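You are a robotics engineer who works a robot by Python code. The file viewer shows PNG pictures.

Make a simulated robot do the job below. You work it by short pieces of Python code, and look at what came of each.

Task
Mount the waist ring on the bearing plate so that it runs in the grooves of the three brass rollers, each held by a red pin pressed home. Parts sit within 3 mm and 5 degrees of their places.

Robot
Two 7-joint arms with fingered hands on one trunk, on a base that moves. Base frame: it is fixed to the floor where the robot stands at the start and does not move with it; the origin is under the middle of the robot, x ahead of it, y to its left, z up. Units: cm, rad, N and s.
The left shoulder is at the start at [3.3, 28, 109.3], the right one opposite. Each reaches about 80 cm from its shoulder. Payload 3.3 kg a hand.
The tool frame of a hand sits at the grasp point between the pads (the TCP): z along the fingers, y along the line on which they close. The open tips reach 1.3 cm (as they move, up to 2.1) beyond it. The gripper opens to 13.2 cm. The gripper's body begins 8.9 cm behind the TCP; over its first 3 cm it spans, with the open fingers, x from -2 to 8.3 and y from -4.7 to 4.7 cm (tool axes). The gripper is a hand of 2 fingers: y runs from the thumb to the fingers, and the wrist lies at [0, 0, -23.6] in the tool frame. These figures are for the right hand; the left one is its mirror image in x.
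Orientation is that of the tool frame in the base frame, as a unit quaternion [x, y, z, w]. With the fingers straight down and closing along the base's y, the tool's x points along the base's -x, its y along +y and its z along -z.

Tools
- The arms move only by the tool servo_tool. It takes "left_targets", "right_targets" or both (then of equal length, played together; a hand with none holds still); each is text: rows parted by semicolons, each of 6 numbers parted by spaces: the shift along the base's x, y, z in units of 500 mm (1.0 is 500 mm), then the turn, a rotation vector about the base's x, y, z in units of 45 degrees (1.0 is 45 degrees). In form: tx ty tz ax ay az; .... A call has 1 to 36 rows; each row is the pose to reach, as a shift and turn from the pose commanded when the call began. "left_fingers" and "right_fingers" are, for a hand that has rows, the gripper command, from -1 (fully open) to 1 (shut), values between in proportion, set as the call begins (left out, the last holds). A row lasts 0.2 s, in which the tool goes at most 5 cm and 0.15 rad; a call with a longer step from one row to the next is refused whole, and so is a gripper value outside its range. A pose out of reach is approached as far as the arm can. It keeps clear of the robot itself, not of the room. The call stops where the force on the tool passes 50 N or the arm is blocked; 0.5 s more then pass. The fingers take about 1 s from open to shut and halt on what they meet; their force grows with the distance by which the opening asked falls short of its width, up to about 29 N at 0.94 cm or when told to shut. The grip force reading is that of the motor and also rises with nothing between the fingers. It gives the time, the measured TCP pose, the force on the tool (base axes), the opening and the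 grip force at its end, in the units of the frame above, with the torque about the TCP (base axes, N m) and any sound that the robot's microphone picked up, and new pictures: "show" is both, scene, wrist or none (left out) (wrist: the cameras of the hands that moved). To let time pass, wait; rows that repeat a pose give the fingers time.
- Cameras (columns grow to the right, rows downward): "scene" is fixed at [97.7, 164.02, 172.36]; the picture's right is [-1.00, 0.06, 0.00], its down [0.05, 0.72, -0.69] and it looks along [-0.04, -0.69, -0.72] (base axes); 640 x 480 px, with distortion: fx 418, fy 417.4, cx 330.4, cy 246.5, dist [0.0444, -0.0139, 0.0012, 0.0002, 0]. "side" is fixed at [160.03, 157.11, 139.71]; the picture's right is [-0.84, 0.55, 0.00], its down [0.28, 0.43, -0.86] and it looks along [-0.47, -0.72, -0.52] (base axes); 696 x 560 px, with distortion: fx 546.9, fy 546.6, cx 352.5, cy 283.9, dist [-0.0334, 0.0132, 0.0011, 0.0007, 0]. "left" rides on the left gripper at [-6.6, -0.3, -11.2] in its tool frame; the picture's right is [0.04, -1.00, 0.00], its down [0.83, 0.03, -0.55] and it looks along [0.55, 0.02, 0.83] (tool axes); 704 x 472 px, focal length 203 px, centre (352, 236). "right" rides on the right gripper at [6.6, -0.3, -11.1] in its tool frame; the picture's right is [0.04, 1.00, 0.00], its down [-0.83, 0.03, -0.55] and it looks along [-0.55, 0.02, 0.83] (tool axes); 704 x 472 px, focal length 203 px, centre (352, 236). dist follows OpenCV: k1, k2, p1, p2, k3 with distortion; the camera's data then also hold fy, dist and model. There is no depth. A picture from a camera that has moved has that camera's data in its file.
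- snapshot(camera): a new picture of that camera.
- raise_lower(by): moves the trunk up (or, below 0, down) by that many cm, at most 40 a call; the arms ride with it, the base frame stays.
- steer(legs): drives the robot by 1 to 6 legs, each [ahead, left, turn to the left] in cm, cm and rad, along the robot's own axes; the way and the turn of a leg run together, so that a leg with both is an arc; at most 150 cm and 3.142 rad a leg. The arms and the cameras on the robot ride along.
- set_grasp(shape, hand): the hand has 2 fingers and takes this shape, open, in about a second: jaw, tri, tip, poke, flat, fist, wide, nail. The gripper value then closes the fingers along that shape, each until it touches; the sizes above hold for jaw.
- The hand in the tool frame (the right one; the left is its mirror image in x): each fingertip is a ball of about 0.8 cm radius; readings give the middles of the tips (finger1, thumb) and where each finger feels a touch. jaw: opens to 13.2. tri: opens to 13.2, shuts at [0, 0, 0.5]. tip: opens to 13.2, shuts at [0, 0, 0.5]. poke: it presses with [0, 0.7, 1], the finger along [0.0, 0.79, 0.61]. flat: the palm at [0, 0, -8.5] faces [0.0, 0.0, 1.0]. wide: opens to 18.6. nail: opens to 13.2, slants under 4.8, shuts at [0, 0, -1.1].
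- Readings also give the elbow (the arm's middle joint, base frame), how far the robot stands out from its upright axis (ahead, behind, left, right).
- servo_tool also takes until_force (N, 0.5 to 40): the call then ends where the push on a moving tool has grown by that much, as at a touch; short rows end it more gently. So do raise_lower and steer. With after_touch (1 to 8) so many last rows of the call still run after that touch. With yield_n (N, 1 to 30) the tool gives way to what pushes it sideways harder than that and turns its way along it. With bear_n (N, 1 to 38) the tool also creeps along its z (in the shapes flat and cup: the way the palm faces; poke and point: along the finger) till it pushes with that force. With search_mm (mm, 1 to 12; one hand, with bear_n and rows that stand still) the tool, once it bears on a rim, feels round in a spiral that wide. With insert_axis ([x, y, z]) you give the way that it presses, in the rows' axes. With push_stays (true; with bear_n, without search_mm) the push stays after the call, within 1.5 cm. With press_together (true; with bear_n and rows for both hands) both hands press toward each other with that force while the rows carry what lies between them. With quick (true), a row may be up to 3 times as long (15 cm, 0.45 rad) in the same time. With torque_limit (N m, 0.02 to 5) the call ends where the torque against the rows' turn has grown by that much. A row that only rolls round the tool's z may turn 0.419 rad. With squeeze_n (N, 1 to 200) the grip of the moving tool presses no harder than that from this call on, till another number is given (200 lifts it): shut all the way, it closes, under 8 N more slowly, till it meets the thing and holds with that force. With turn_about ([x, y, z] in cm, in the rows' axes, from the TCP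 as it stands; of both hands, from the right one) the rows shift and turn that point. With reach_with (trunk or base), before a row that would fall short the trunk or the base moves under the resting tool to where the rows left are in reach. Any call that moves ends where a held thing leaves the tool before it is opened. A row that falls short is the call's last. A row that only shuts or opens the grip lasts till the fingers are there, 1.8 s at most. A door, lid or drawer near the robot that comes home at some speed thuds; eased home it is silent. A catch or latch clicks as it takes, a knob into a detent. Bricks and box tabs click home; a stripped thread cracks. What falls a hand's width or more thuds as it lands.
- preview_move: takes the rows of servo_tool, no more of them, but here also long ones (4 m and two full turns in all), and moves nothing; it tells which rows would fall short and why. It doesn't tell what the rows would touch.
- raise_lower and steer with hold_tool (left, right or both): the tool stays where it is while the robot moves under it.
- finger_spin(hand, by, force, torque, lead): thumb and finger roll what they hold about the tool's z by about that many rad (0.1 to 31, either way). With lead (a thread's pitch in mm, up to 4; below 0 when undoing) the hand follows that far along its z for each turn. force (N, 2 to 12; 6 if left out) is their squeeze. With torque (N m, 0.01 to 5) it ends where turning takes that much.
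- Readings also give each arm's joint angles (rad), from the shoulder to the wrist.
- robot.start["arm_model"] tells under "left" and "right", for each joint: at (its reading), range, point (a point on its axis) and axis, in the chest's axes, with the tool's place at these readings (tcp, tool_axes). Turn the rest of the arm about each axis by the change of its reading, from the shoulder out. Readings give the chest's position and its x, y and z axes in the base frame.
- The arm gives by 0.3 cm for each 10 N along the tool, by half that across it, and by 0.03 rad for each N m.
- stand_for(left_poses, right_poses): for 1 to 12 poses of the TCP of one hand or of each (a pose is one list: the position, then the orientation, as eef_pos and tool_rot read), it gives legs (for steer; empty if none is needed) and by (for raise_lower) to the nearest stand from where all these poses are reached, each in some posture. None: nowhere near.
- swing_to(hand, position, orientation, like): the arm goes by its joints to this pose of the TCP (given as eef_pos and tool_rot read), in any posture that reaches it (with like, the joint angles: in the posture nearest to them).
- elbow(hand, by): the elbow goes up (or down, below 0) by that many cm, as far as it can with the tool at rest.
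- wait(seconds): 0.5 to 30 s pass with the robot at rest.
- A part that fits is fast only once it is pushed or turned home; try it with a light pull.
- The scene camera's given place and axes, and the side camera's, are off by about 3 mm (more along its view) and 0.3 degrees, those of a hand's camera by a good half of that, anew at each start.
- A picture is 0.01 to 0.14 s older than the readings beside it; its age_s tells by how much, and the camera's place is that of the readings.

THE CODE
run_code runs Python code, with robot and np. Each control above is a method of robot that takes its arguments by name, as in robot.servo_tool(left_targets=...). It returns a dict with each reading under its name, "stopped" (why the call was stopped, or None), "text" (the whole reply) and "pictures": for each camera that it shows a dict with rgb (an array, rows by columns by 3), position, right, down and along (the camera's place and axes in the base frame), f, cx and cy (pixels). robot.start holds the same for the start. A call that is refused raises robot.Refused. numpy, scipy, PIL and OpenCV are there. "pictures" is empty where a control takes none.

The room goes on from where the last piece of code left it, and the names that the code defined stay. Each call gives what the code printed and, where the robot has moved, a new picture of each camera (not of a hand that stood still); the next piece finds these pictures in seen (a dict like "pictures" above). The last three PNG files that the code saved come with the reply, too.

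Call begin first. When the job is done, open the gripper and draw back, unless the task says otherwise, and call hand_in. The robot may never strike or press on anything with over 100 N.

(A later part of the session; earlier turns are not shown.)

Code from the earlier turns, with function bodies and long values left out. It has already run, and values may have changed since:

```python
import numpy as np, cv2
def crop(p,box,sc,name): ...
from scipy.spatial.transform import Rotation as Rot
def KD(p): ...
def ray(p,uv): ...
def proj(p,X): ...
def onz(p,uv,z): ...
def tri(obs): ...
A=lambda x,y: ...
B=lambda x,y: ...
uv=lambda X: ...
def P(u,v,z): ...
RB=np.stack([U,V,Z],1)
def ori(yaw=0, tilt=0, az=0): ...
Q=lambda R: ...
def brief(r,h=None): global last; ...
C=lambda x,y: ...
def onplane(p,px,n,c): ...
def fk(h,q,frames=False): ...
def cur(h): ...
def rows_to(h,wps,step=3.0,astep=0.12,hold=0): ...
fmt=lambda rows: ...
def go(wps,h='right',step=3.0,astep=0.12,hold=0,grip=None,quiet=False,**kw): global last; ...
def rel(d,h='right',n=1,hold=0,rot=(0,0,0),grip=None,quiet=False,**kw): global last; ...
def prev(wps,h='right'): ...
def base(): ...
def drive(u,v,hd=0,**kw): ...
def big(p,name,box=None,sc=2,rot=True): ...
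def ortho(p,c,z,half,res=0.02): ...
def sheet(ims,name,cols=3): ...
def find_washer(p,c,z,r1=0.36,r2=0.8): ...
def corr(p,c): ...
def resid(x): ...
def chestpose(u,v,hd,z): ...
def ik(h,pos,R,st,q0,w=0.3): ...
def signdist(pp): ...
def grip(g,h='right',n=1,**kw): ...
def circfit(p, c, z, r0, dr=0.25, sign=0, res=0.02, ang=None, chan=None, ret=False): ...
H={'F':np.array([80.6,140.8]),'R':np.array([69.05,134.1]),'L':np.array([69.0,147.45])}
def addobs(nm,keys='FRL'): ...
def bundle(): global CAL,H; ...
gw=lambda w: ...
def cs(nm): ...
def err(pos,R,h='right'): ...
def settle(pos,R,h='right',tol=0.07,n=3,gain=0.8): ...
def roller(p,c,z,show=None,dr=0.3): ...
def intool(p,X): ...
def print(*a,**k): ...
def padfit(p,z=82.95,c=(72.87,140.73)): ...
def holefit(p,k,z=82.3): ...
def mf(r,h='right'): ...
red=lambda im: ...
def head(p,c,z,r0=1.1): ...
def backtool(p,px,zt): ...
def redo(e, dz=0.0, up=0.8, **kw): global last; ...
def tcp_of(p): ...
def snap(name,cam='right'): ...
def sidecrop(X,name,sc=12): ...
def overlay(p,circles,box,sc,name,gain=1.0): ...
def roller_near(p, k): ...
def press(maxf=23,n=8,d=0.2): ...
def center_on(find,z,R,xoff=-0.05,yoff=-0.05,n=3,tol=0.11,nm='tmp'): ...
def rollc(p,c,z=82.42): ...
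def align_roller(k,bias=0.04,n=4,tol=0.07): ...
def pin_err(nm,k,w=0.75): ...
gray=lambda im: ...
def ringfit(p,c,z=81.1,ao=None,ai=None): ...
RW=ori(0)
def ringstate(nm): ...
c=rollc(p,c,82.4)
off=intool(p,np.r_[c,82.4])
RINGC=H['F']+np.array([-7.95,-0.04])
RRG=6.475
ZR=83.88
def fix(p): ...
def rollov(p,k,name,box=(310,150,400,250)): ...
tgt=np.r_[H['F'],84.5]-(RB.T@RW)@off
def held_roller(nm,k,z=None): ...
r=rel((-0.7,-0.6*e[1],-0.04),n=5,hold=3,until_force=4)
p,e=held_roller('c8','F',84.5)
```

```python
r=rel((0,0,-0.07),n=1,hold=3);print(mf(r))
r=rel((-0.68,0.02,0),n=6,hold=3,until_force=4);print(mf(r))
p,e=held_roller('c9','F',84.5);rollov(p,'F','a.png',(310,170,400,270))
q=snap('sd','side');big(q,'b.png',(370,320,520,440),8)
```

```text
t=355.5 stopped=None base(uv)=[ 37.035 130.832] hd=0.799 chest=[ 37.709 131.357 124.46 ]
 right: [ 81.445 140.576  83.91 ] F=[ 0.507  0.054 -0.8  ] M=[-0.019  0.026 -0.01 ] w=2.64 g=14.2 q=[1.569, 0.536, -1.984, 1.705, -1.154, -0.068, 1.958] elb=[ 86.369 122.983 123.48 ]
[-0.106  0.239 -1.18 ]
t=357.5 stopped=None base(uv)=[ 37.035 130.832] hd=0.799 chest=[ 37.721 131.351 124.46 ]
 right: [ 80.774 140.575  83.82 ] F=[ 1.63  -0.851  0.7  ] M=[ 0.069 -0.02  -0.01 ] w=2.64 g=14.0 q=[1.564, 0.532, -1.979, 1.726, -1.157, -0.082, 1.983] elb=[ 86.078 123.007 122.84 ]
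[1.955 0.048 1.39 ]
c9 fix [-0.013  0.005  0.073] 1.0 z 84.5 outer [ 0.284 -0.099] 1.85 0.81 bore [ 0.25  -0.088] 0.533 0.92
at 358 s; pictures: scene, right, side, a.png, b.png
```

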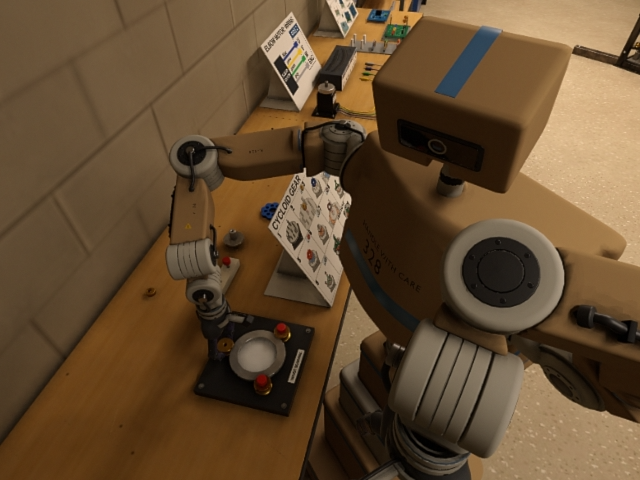

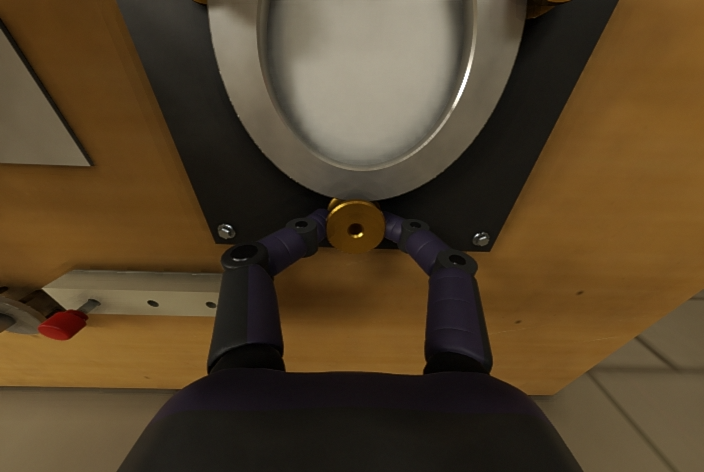

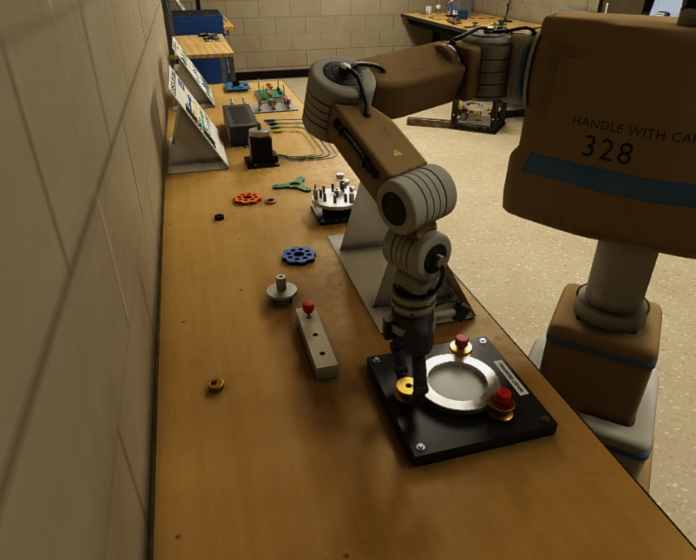

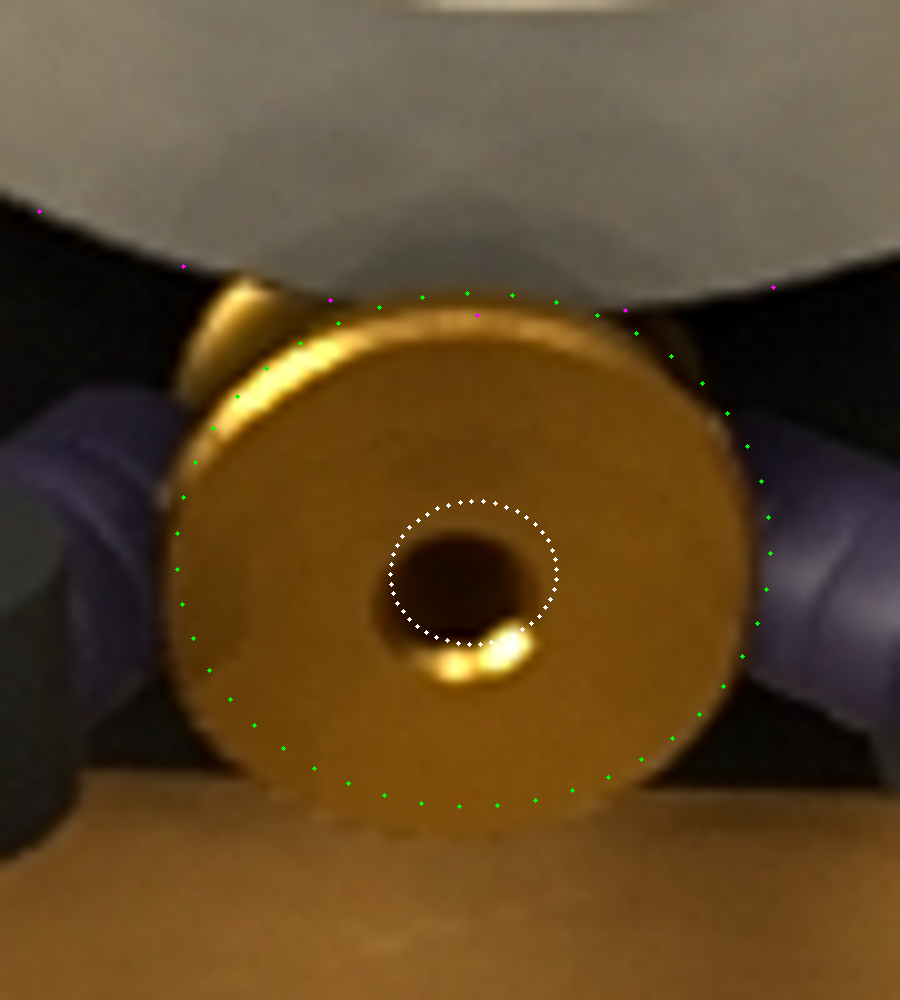

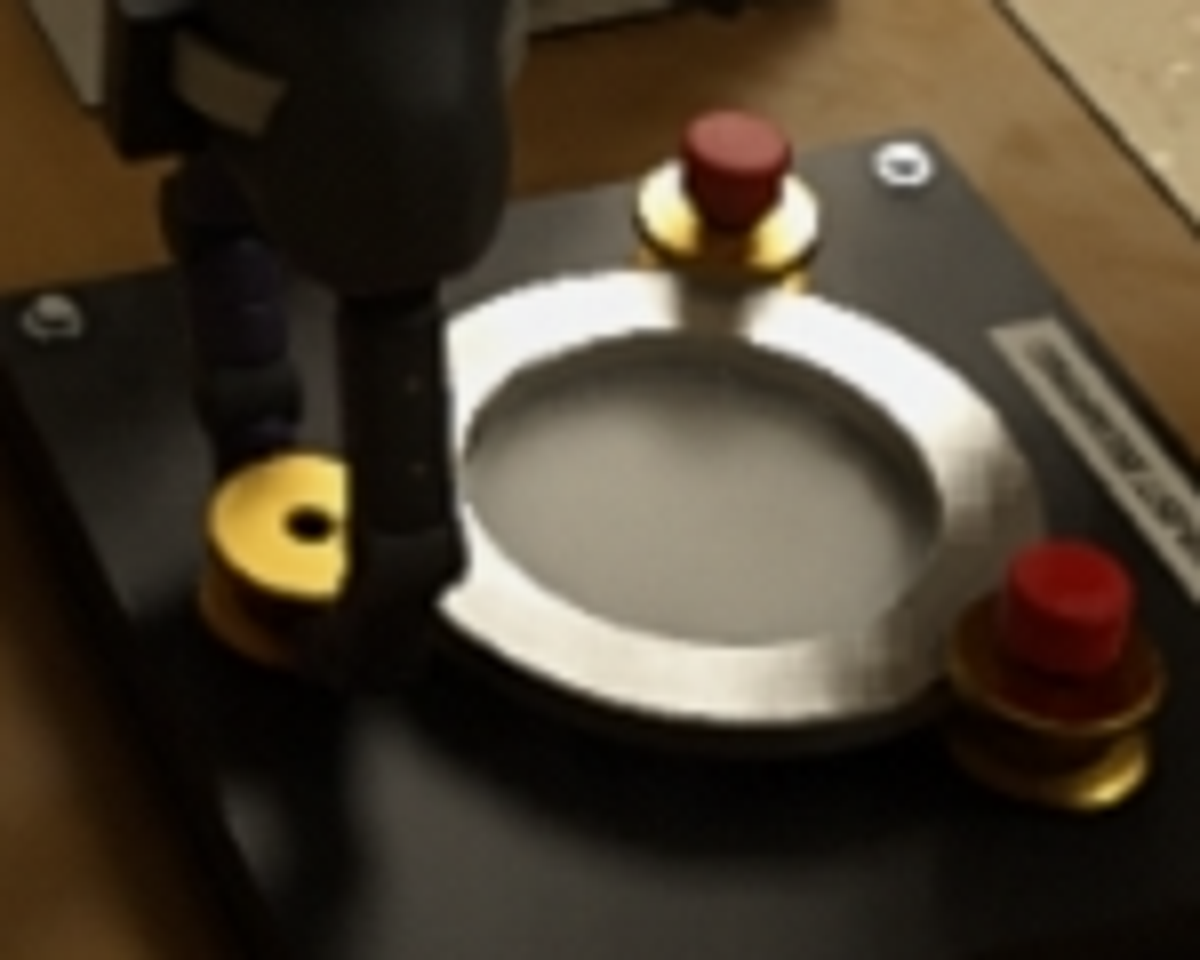

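```python
for i in range(3):
    e2=e-np.array([0.06,0])
    if np.linalg.norm(e2)<0.06:break
    r=rel((-0.7*e2[0],-0.7*e2[1],0),n=2,hold=3,until_force=5);print(mf(r))
    p,e=held_roller('c9','F',84.5)
rollov(p,'F','a.png',(310,170,400,270))
```

```text
t=358.7 stopped=None base(uv)=[ 37.035 130.832] hd=0.799 chest=[ 37.695 131.332 124.46 ]
 right: [ 80.619 140.569  83.92 ] F=[ 1.224 -0.559  1.8  ] M=[0.082 0.005 0.02 ] w=2.67 g=13.9 q=[1.562, 0.529, -1.979, 1.73, -1.159, -0.084, 1.988] elb=[ 86.055 123.314 122.77 ]
[ 1.257 -0.832  1.5  ]
c9 fix [-0.026 -0.05   0.118] 1.0 z 84.5 outer [ 0.06 -0.09] 1.856 0.81 bore [ 0.021 -0.065] 0.529 0.89
t=359.9 stopped=None base(uv)=[ 37.035 130.832] hd=0.799 chest=[ 37.682 131.307 124.46 ]
 right: [ 80.617 140.61   83.9  ] F=[ 1.978 -2.628  2.6  ] M=[0.073 0.033 0.02 ] w=2.67 g=14.0 q=[1.562, 0.529, -1.977, 1.728, -1.157, -0.084, 1.986] elb=[ 86.055 123.314 122.77 ]
[ 0.92  -1.629  4.   ]
c9 fix [-0.042 -0.046  0.116] 1.0 z 84.5 outer [ 0.034 -0.065] 1.85 0.79 bore [ 0.01  -0.043] 0.528 0.82
t=361.1 stopped=None base(uv)=[ 37.035 130.832] hd=0.799 chest=[ 37.689 131.32  124.46 ]
 right: [ 80.531 140.782  83.84 ] F=[ 0.479 -1.527  0.8  ] M=[ 0.031 -0.032  0.03 ] w=2.63 g=14.1 q=[1.562, 0.524, -1.977, 1.723, -1.159, -0.082, 1.988] elb=[ 86.354 123.063 122.82 ]
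[ 0.481 -1.264  1.59 ]
c9 fix [ 0.006 -0.036  0.088] 1.0 z 84.5 outer [-0.013  0.078] 1.851 0.82 bore [-0.037  0.093] 0.526 0.81
at 361 s; pictures: scene, side, a.png
```

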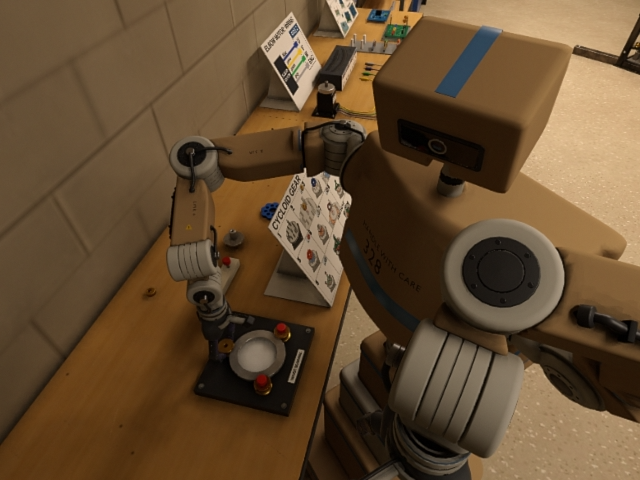

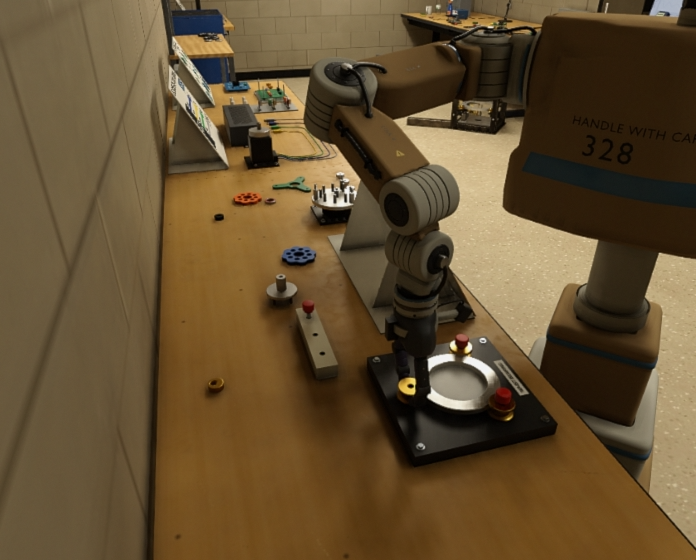

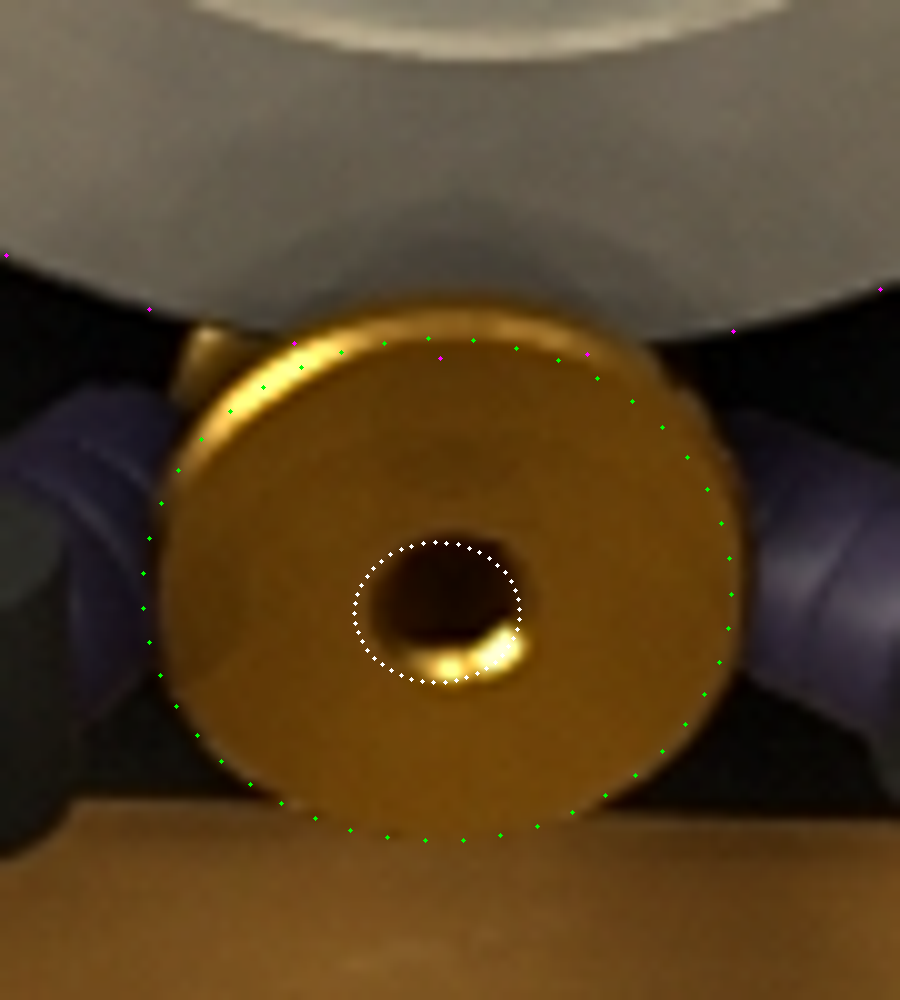

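```python
r=rel((0.07,-0.08,0),n=2,hold=3,until_force=5);print(mf(r))
p,e=held_roller('c9','F',84.5)
grip(gw(3.6));grip(gw(5.6));p,e=held_roller('c10','F',84.5)
rel((0,0,3.2),n=4,hold=1,until_force=5)
t=np.r_[H['F']-((RB.T@RW)@np.array([6.8,-0.3,-11.4]))[:2],86.3];go([((t[0],t[1],87),RW),(t,RW)],hold=3)
p=cs('c11');print(uv(p['position']),H['F'])
sheet([np.clip(ortho(p,H['F'],84.5,2.4,0.008)*2.2,0,255).astype(np.uint8)],'a.png',1)
```

```text
t=362.3 stopped=None base(uv)=[ 37.035 130.832] hd=0.799 chest=[ 37.689 131.351 124.46 ]
 right: [ 80.537 140.763  83.84 ] F=[-0.215  0.352  1.1  ] M=[ 0.061  0.04  -0.01 ] w=2.68 g=13.7 q=[1.562, 0.525, -1.977, 1.726, -1.159, -0.082, 1.988] elb=[ 86.103 123.193 122.79 ]
[0.398 0.135 1.2  ]
c9 fix [ 0.001 -0.034  0.097] 1.0 z 84.5 outer [-0.045  0.035] 1.881 0.75 bore [-0.149  0.056] 0.438 0.84
t=363.6 stopped=None base(uv)=[ 37.035 130.832] hd=0.799 chest=[ 37.689 131.351 124.46 ]
 right: [ 80.556 140.57   83.82 ] F=[-0.488 -0.782 -0.4  ] M=[-0.022  0.004  0.02 ] w=3.65 g=0.0 q=[1.56, 0.525, -1.977, 1.724, -1.159, -0.082, 1.986] elb=[ 86.103 123.193 122.79 ]
t=364.4 stopped=None base(uv)=[ 37.035 130.832] hd=0.799 chest=[ 37.689 131.351 124.46 ]
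 right: [ 80.563 140.582  83.82 ] F=[ 0.017  0.949 -0.2  ] M=[-0.032 -0.031  0.   ] w=5.58 g=0.2 q=[1.56, 0.525, -1.977, 1.724, -1.159, -0.082, 1.986] elb=[ 86.103 123.193 122.79 ]
c10 fix [ 0.179 -0.054  0.123] 1.0 z 84.5 outer [-0.112 -0.025] 1.92 0.83 bore [-0.127 -0.041] 0.437 0.84
t=366.1 stopped=None base(uv)=[ 37.035 130.832] hd=0.799 chest=[ 37.692 131.342 124.46 ]
 right: [ 80.653 140.495  87.17 ] F=[ 0.024 -0.412 -0.4  ] M=[-0.009  0.029  0.   ] w=5.61 g=0.1 q=[1.632, 0.552, -1.936, 1.796, -1.23, -0.037, 2.032] elb=[ 86.589 122.581 124.71 ]
t=367.5 stopped=None base(uv)=[ 37.035 130.832] hd=0.799 chest=[ 37.715 131.338 124.46 ]
 right: [ 87.493 141.175  86.17 ] F=[ 0.537 -0.041  0.1  ] M=[-0.007 -0.013 -0.01 ] w=5.61 g=0.1 q=[1.618, 0.572, -1.974, 1.508, -1.18, 0.047, 1.74] elb=[ 86.704 121.715 124.59 ]
[ 80.757 140.867  97.601] [ 80.713 140.745]
at 368 s; pictures: scene, right, side, a.png
```

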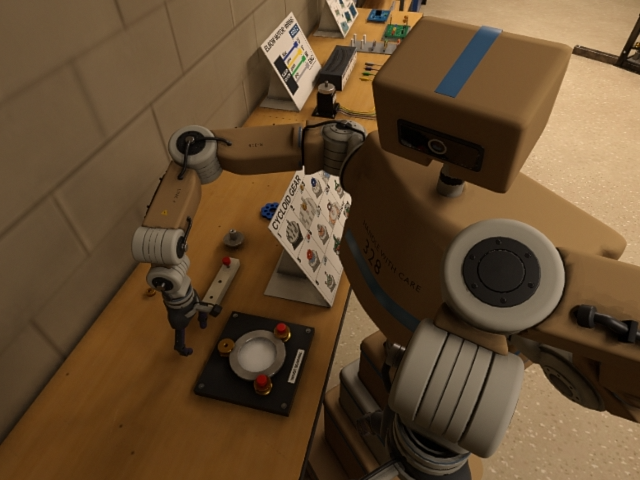

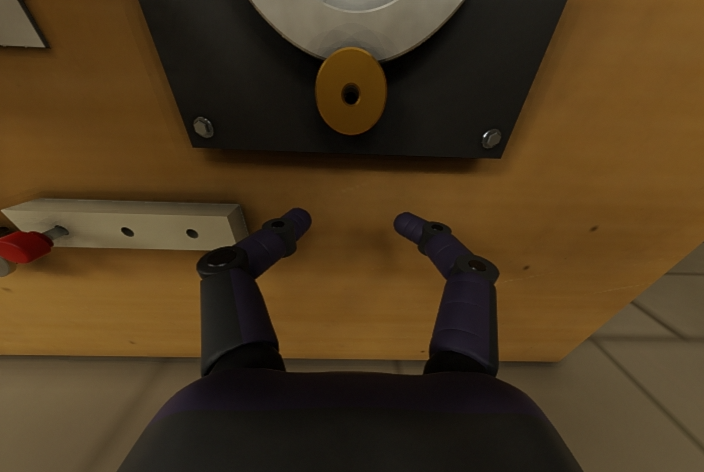

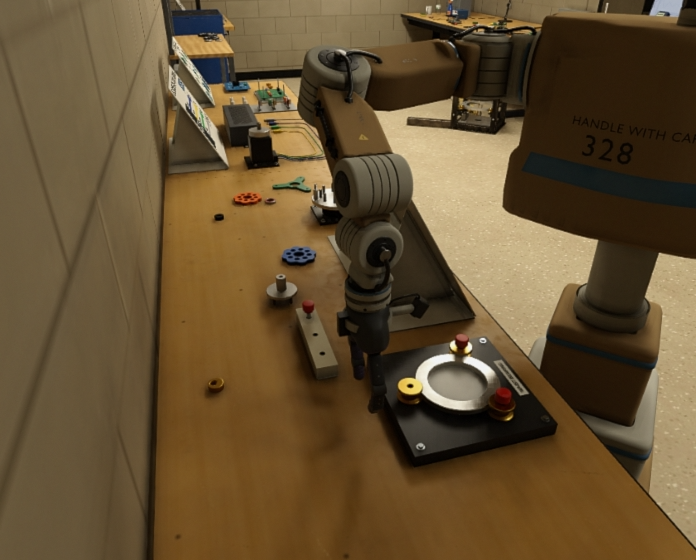

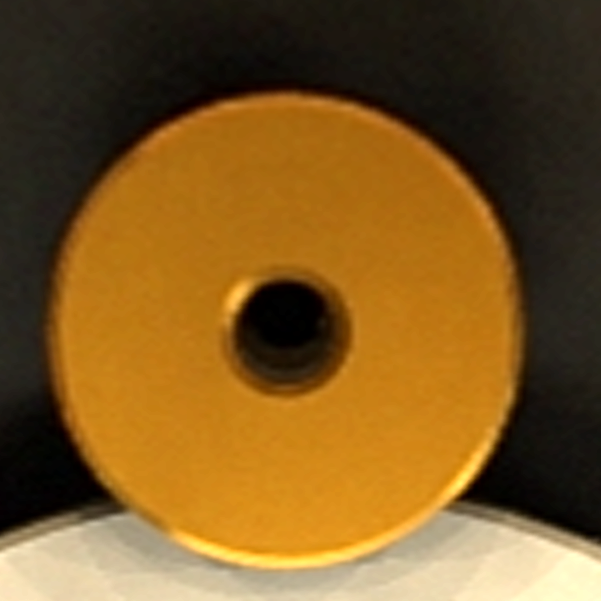

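```python
RP3=ori(1.3)
wp=[((89,138,91),ori(0.3)),((91,124,91),RP3),((90.95,116.05,90),RP3),((90.95,116.05,88.5),RP3)]
prev(wp+[((90.95,116.05,85.8),RP3)])
go(wp,hold=3,grip=gw(4.2))
p=cs('s1');c=head(p,(90.95,116.05),86.0,1.05);print(c);c=c[0]
go([((*c,85.8),RP3)],step=0.8,hold=2,until_force=3)
p,c=center_on(lambda p:head(p,c,86.0,1.05)[0],85.8,RP3,xoff=0.12,yoff=0.03)
big(p,'a.png',(270,150,440,290),6)
```

```text
every row is in reach
right fingertips at the last pose, as now bent (base frame): [[118.6, 85.4, 85.2], [124.6, 81.5, 85.3]]
t=372.0 stopped=None base(uv)=[ 37.035 130.832] hd=0.799 chest=[ 37.804 131.052 124.69 ]
 right: [ 90.908 115.897  88.4  ] F=[-0.21   0.668  0.6  ] M=[ 0.004  0.022 -0.02 ] w=4.09 g=0.0 q=[1.943, 1.415, -2.234, 1.972, -1.262, -0.072, 0.026] elb=[ 84.243  98.063 125.55 ]
(array([ 90.889, 115.997]), 1.031687062383917, 1.0)
t=373.6 stopped=None base(uv)=[ 37.035 130.832] hd=0.799 chest=[ 37.792 131.059 124.3  ]
 right: [ 90.913 116.182  85.73 ] F=[ 0.483  0.466 -0.3  ] M=[ 0.025 -0.013 -0.01 ] w=4.09 g=0.1 q=[1.866, 1.389, -2.253, 1.943, -1.169, -0.099, 0.014] elb=[ 84.61   98.629 124.79 ]
centre err (tool) [-0.12   0.002  0.023] at [ 90.834 116.061]
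centre err (tool) [ 0.115  0.227 -0.056] at [ 90.805 116.161]
centre err (tool) [-0.065 -0.075  0.056] at [ 90.816 116.119]
at 377 s; pictures: scene, right, side, a.png
```

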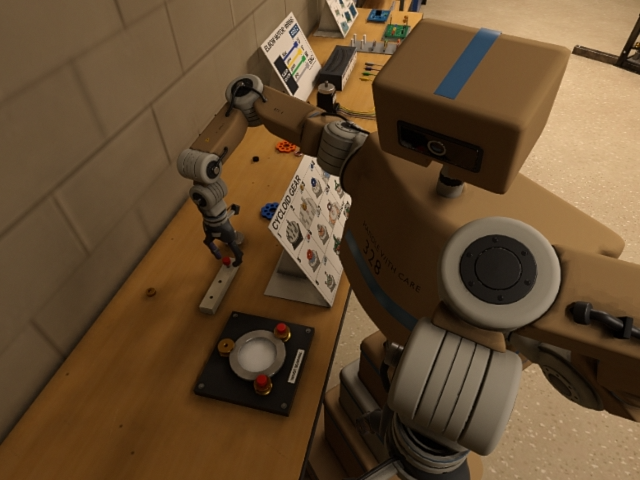

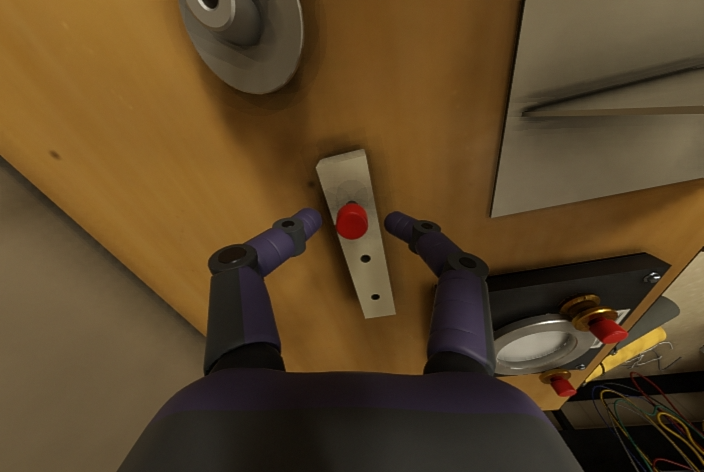

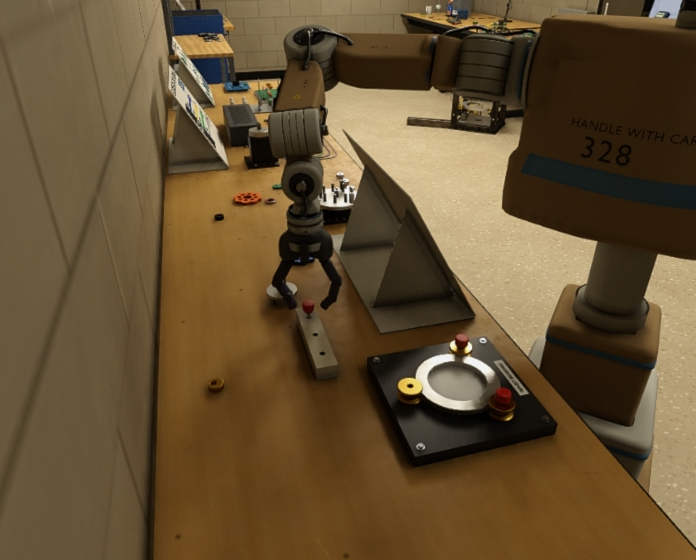

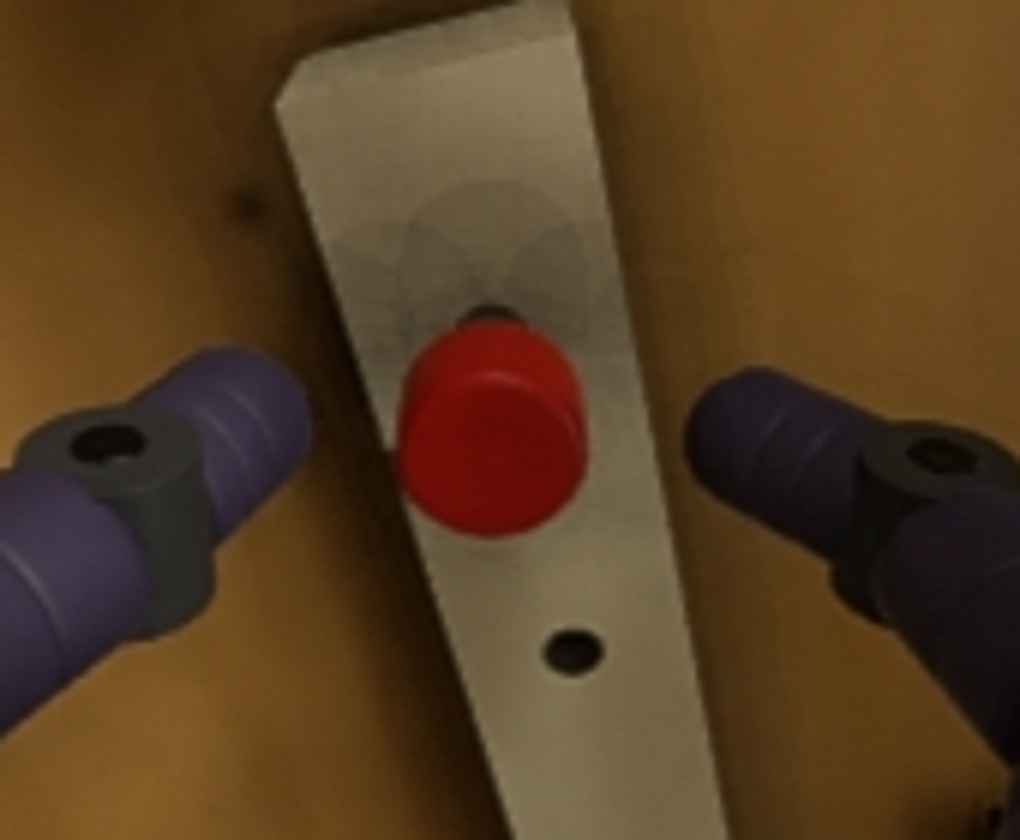

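```python
r=grip(1,squeeze_n=20);print(r['right_fingertips'],mf(r))
r=robot.wait(seconds=1.0);brief(r,'right')
r=rel((0,0,4.4),n=10,hold=1,until_force=8)
go([((91,121,92.5),RP3),((88,135,92.8),ori(0.6)),((72.5,140.7,92.5),RW)],hold=2)
p=cs('s5');big(p,'a.png',(320,160,390,250),12)
```

```text
t=378.1 stopped=None base(uv)=[ 37.035 130.832] hd=0.799 chest=[ 37.801 131.062 124.29 ]
 right: [ 90.693 116.218  85.88 ] F=[-0.125  0.065  0.4  ] M=[-0.013  0.007  0.02 ] w=1.81 g=19.9 q=[1.859, 1.389, -2.241, 1.944, -1.173, -0.101, 0.017] elb=[ 84.449  98.642 124.65 ]
[[-0.05, 1.74, 0.51], [-0.03, -1.44, 0.43]] [-0.073 -0.033 -0.09 ]
t=379.1 stopped=None base(uv)=[ 37.035 130.832] hd=0.799 chest=[ 37.801 131.062 124.3  ]
 right: [ 90.693 116.218  85.89 ] F=[-0.256 -0.185 -0.6  ] M=[-0.022  0.004 -0.02 ] w=1.81 g=19.5 q=[1.859, 1.389, -2.241, 1.944, -1.173, -0.101, 0.017] elb=[ 84.449  98.642 124.65 ]
t=381.6 stopped=None base(uv)=[ 37.035 130.832] hd=0.799 chest=[ 37.792 131.059 124.3  ]
 right: [ 90.849 116.319  90.33 ] F=[ 0.03  -0.095  0.8  ] M=[0.007 0.013 0.01 ] w=1.81 g=20.0 q=[1.972, 1.431, -2.15, 2.002, -1.367, -0.037, 0.051] elb=[ 84.137  97.8   125.16 ]
t=385.7 stopped=None base(uv)=[ 37.035 130.832] hd=0.799 chest=[ 37.874 131.231 124.72 ]
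 right: [ 72.676 140.497  92.29 ] F=[ 0.125 -0.065  0.1  ] M=[ 0.009 -0.029 -0.05 ] w=1.76 g=20.0 q=[1.799, 0.424, -1.944, 2.094, -1.225, 0.037, 2.436] elb=[ 84.846 125.765 129.89 ]
at 386 s; pictures: scene, right, side, a.png
```

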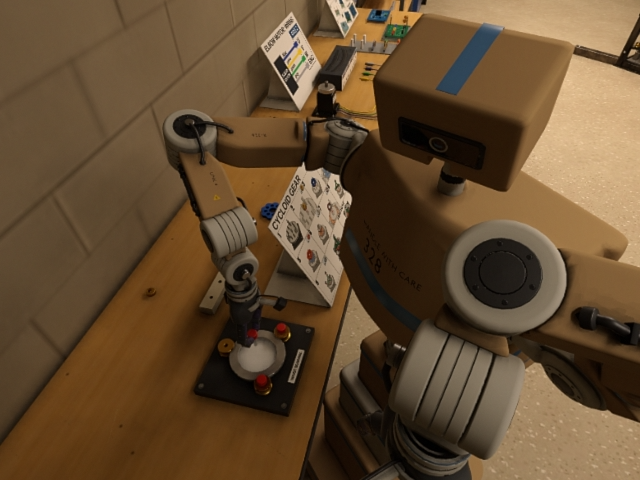

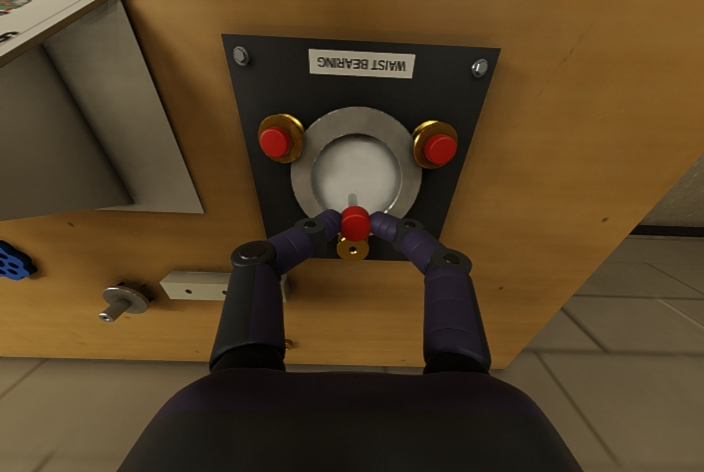

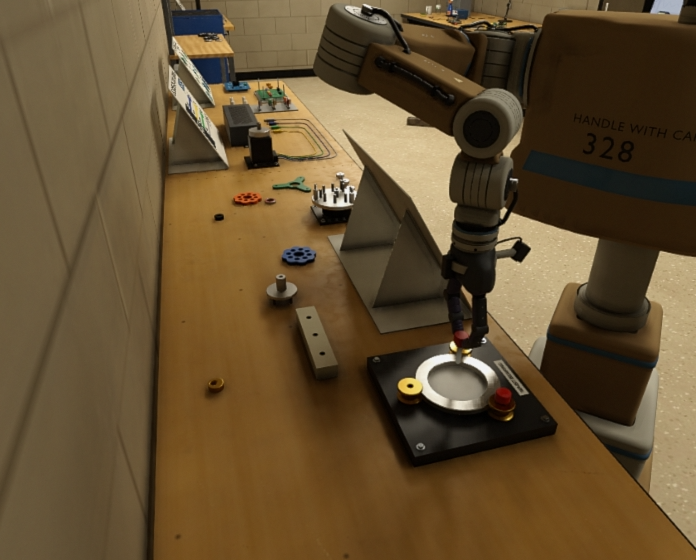

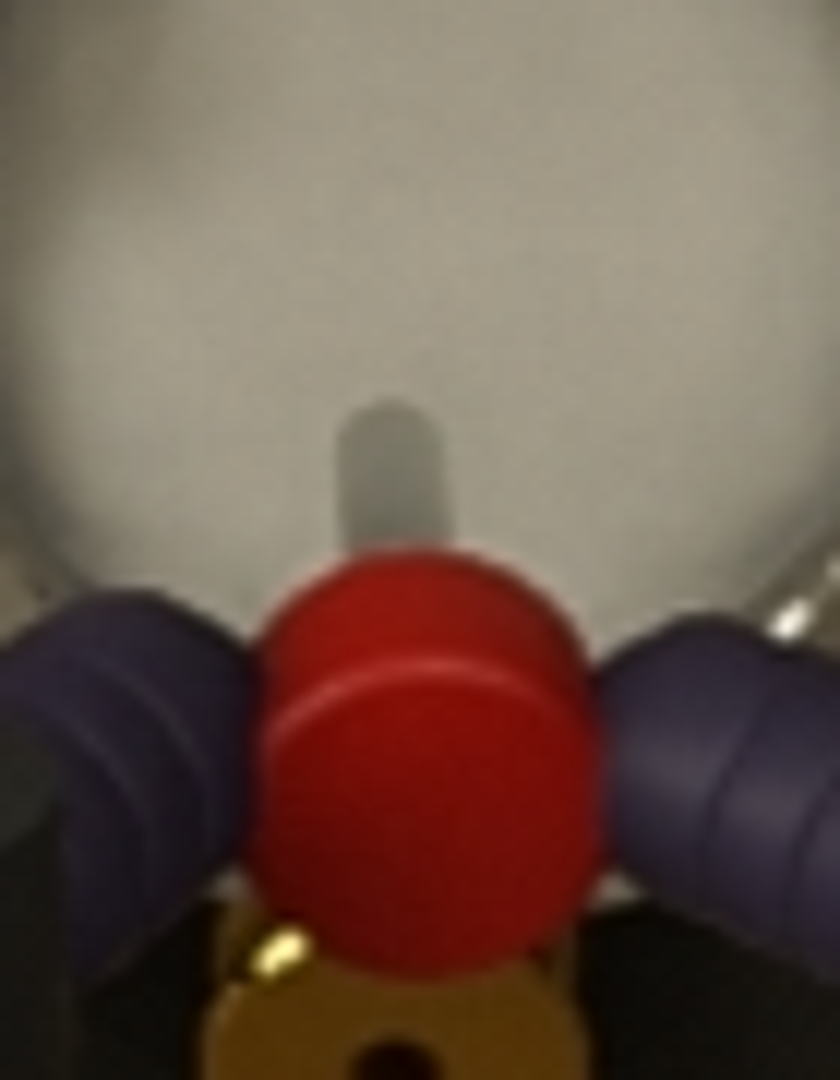

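```python
toff=backtool(p,(320+390/12-.5,160+452/12-.5),5.3)
t,_=p['tcp'];hc=head(p,t[:2],t[2]+0.2,1.05);hoff=intool(p,np.r_[hc[0],t[2]+0.2]);print(toff,hoff,hc[1:])
axt=(toff-hoff)/np.linalg.norm(toff-hoff);rv=np.cross(RW@axt,[0,0,-1.]);print(np.degrees(np.linalg.norm(rv)))
RF=Rot.from_rotvec(0.8*rv).as_matrix()@RW
def pin_err(nm,k,w=0.8):
    p=fix(cs(nm));t,R=p['tcp'];X=t+(RB.T@R)@toff
    d=H[k]-uv(p['position'])[:2];az=np.degrees(np.arctan2(d[1],d[0]))
    ang=az+np.r_[np.arange(-105,-25,3.),np.arange(25,105,3.)]
    a=circfit(p,H[k],84.5,1.85,0.25,ang=ang)
    print(nm,'fix',p['d'],p['q'],'tip',X,'roller-hole',a[0]-H[k],round(a[1],3),round(a[2],2),'tip-roller',X[:2]-a[0],'tip-hole',X[:2]-H[k])
    return p,X[:2]-(w*a[0]+(1-w)*H[k])
tg=np.r_[H['F']+[-0.12,0],85.0]-(RB.T@RF)@toff;print(tg)
go([((tg[0],tg[1],92),RF),(tg,RF)],step=1.5,hold=3,until_force=3)
for i in range(4):
    p,e=pin_err('s7','F')
    if np.linalg.norm(e)<0.07 or i==3:break
    redo(-0.7*e,up=0.5)
rollov(p,'F','a.png');sidecrop((*H['F'],85.5),'c.png')
```

```text
[-0.224  0.007  5.3  ] [-0.085  0.177 -0.202] (1.0066881124460034, 0.90625)
2.279432173093607
[ 80.476 140.607  90.302]
t=390.2 stopped=None base(uv)=[ 37.035 130.832] hd=0.799 chest=[ 37.899 131.218 124.72 ]
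 right: [ 80.364 140.782  90.41 ] F=[ 0.412  0.024 -0.1  ] M=[-0.003  0.01   0.04 ] w=1.76 g=20.8 q=[1.759, 0.571, -2.002, 1.876, -1.175, 0.038, 2.079] elb=[ 86.719 121.898 128.13 ]
s7 fix [ 0.109 -0.154  0.101] 1.0 tip [ 80.635 140.875  85.143] roller-hole [-0.12  -0.024] 1.912 0.94 tip-roller [0.042 0.154] tip-hole [-0.078  0.13 ]
s7 fix [ 0.059  0.055 -0.037] 1.0 tip [ 80.606 140.704  85.131] roller-hole [-0.123 -0.031] 1.92 0.89 tip-roller [ 0.016 -0.011] tip-hole [-0.107 -0.042]
at 392 s; pictures: scene, right, side, a.png, c.png
```

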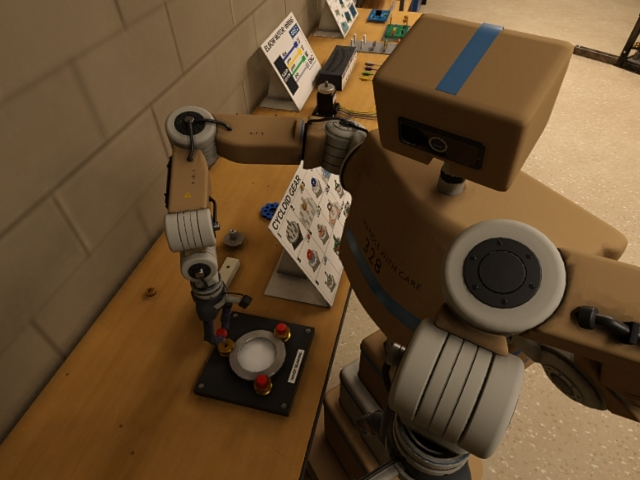

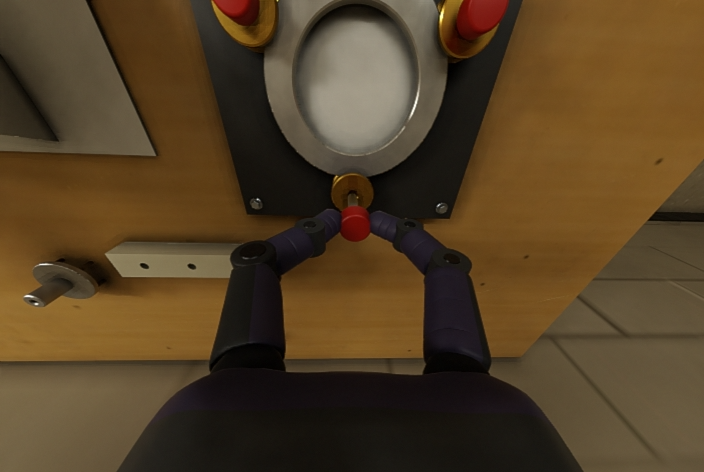

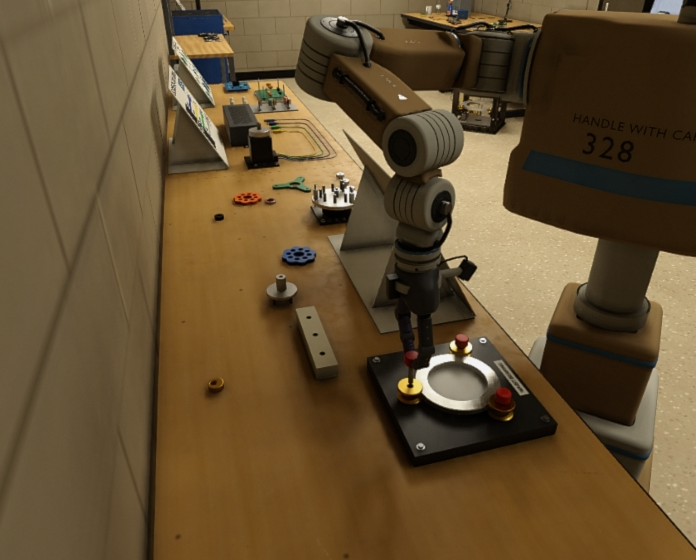

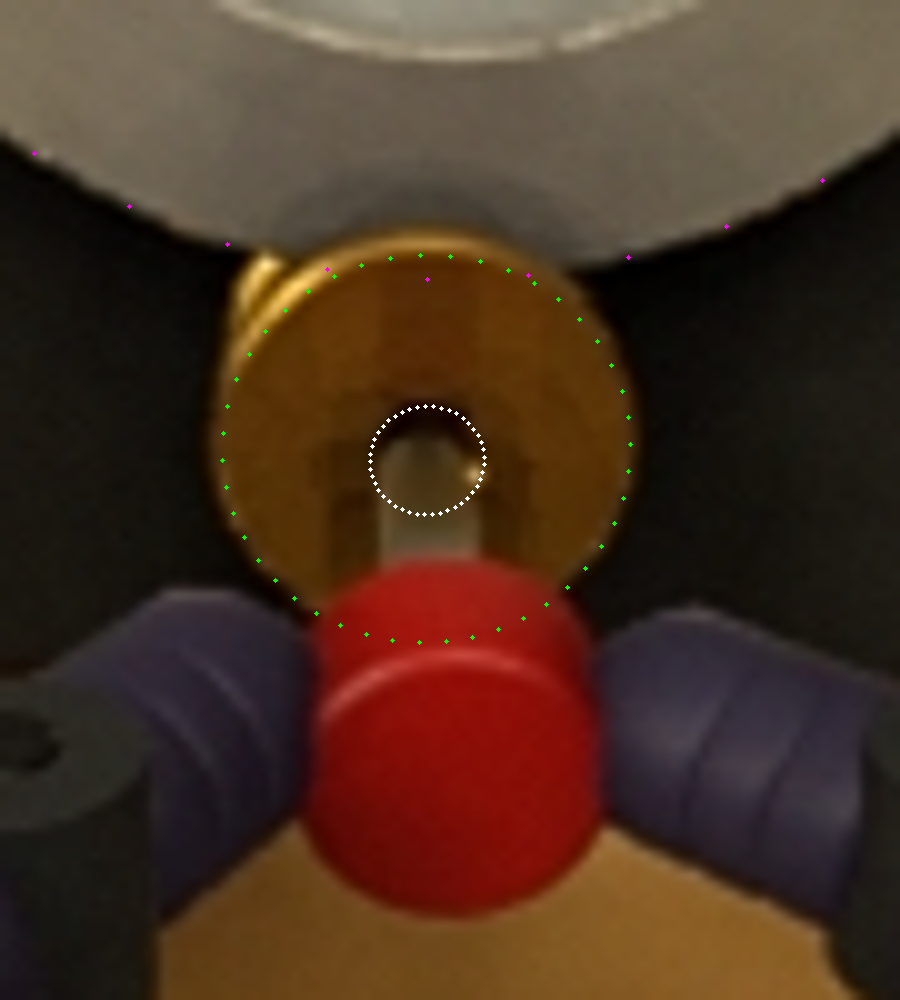

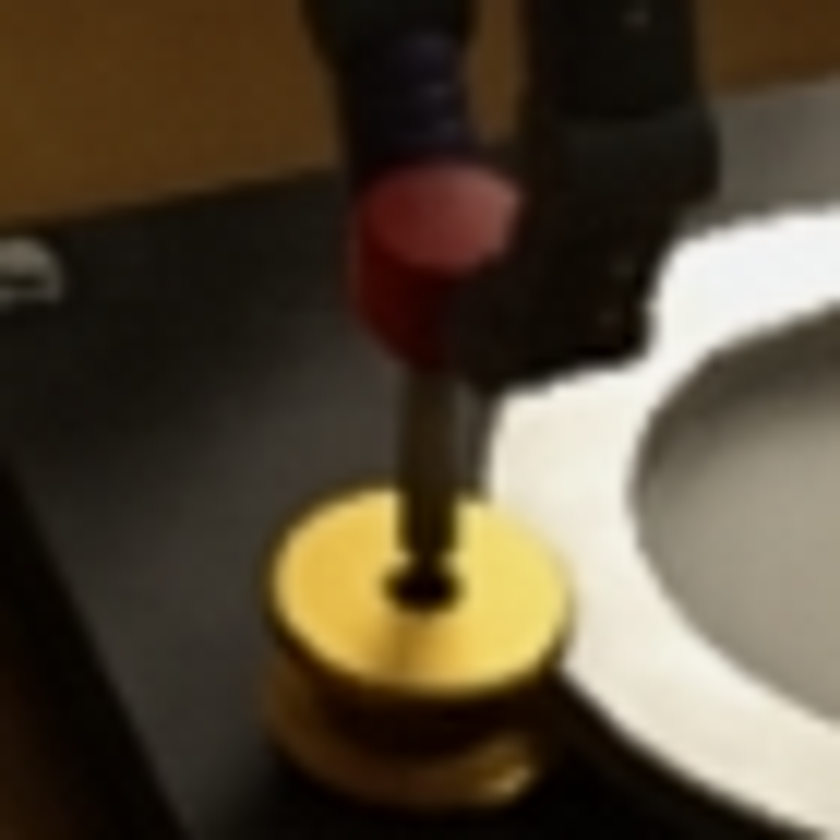

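```python
r=rel((0.03,0,-1.5),n=8,hold=2,until_force=4);print(mf(r))
p,e=pin_err('s8','F')
if r['stopped'] is None:
    r=rel((0.1,0.02,-0.6),n=4,hold=3,until_force=5);print(mf(r))
    p,e=pin_err('s8','F')
rollov(p,'F','a.png');sidecrop((*H['F'],85.5),'c.png')
```

```text
t=393.9 stopped=None base(uv)=[ 37.035 130.832] hd=0.799 chest=[ 37.791 131.163 124.54 ]
 right: [ 80.274 140.534  88.96 ] F=[0.172 0.788 0.2  ] M=[0.01  0.003 0.02 ] w=1.76 g=19.7 q=[1.752, 0.564, -2.042, 1.871, -1.133, 0.021, 2.077] elb=[ 86.759 121.806 127.46 ]
[-0.041  0.197 -0.29 ]
s8 fix [ 0.047 -0.082  0.035] 1.0 tip [ 80.62  140.693  83.697] roller-hole [-0.159 -0.003] 1.915 0.65 tip-roller [ 0.066 -0.049] tip-hole [-0.093 -0.052]
t=395.5 stopped=None base(uv)=[ 37.035 130.832] hd=0.799 chest=[ 37.791 131.163 124.54 ]
 right: [ 80.268 140.584  88.41 ] F=[-0.079  0.919 -0.4  ] M=[ 0.023  0.028 -0.01 ] w=1.76 g=20.4 q=[1.738, 0.564, -2.046, 1.864, -1.124, 0.01, 2.07] elb=[ 86.625 122.099 127.12 ]
[ 0.102  0.409 -0.06 ]
s8 fix [-0.014 -0.008  0.078] 1.0 tip [ 80.625 140.669  83.159] roller-hole [-0.309 -0.013] 1.896 0.54 tip-roller [ 0.221 -0.064] tip-hole [-0.088 -0.077]
at 396 s; pictures: scene, right, side, a.png, c.png
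```

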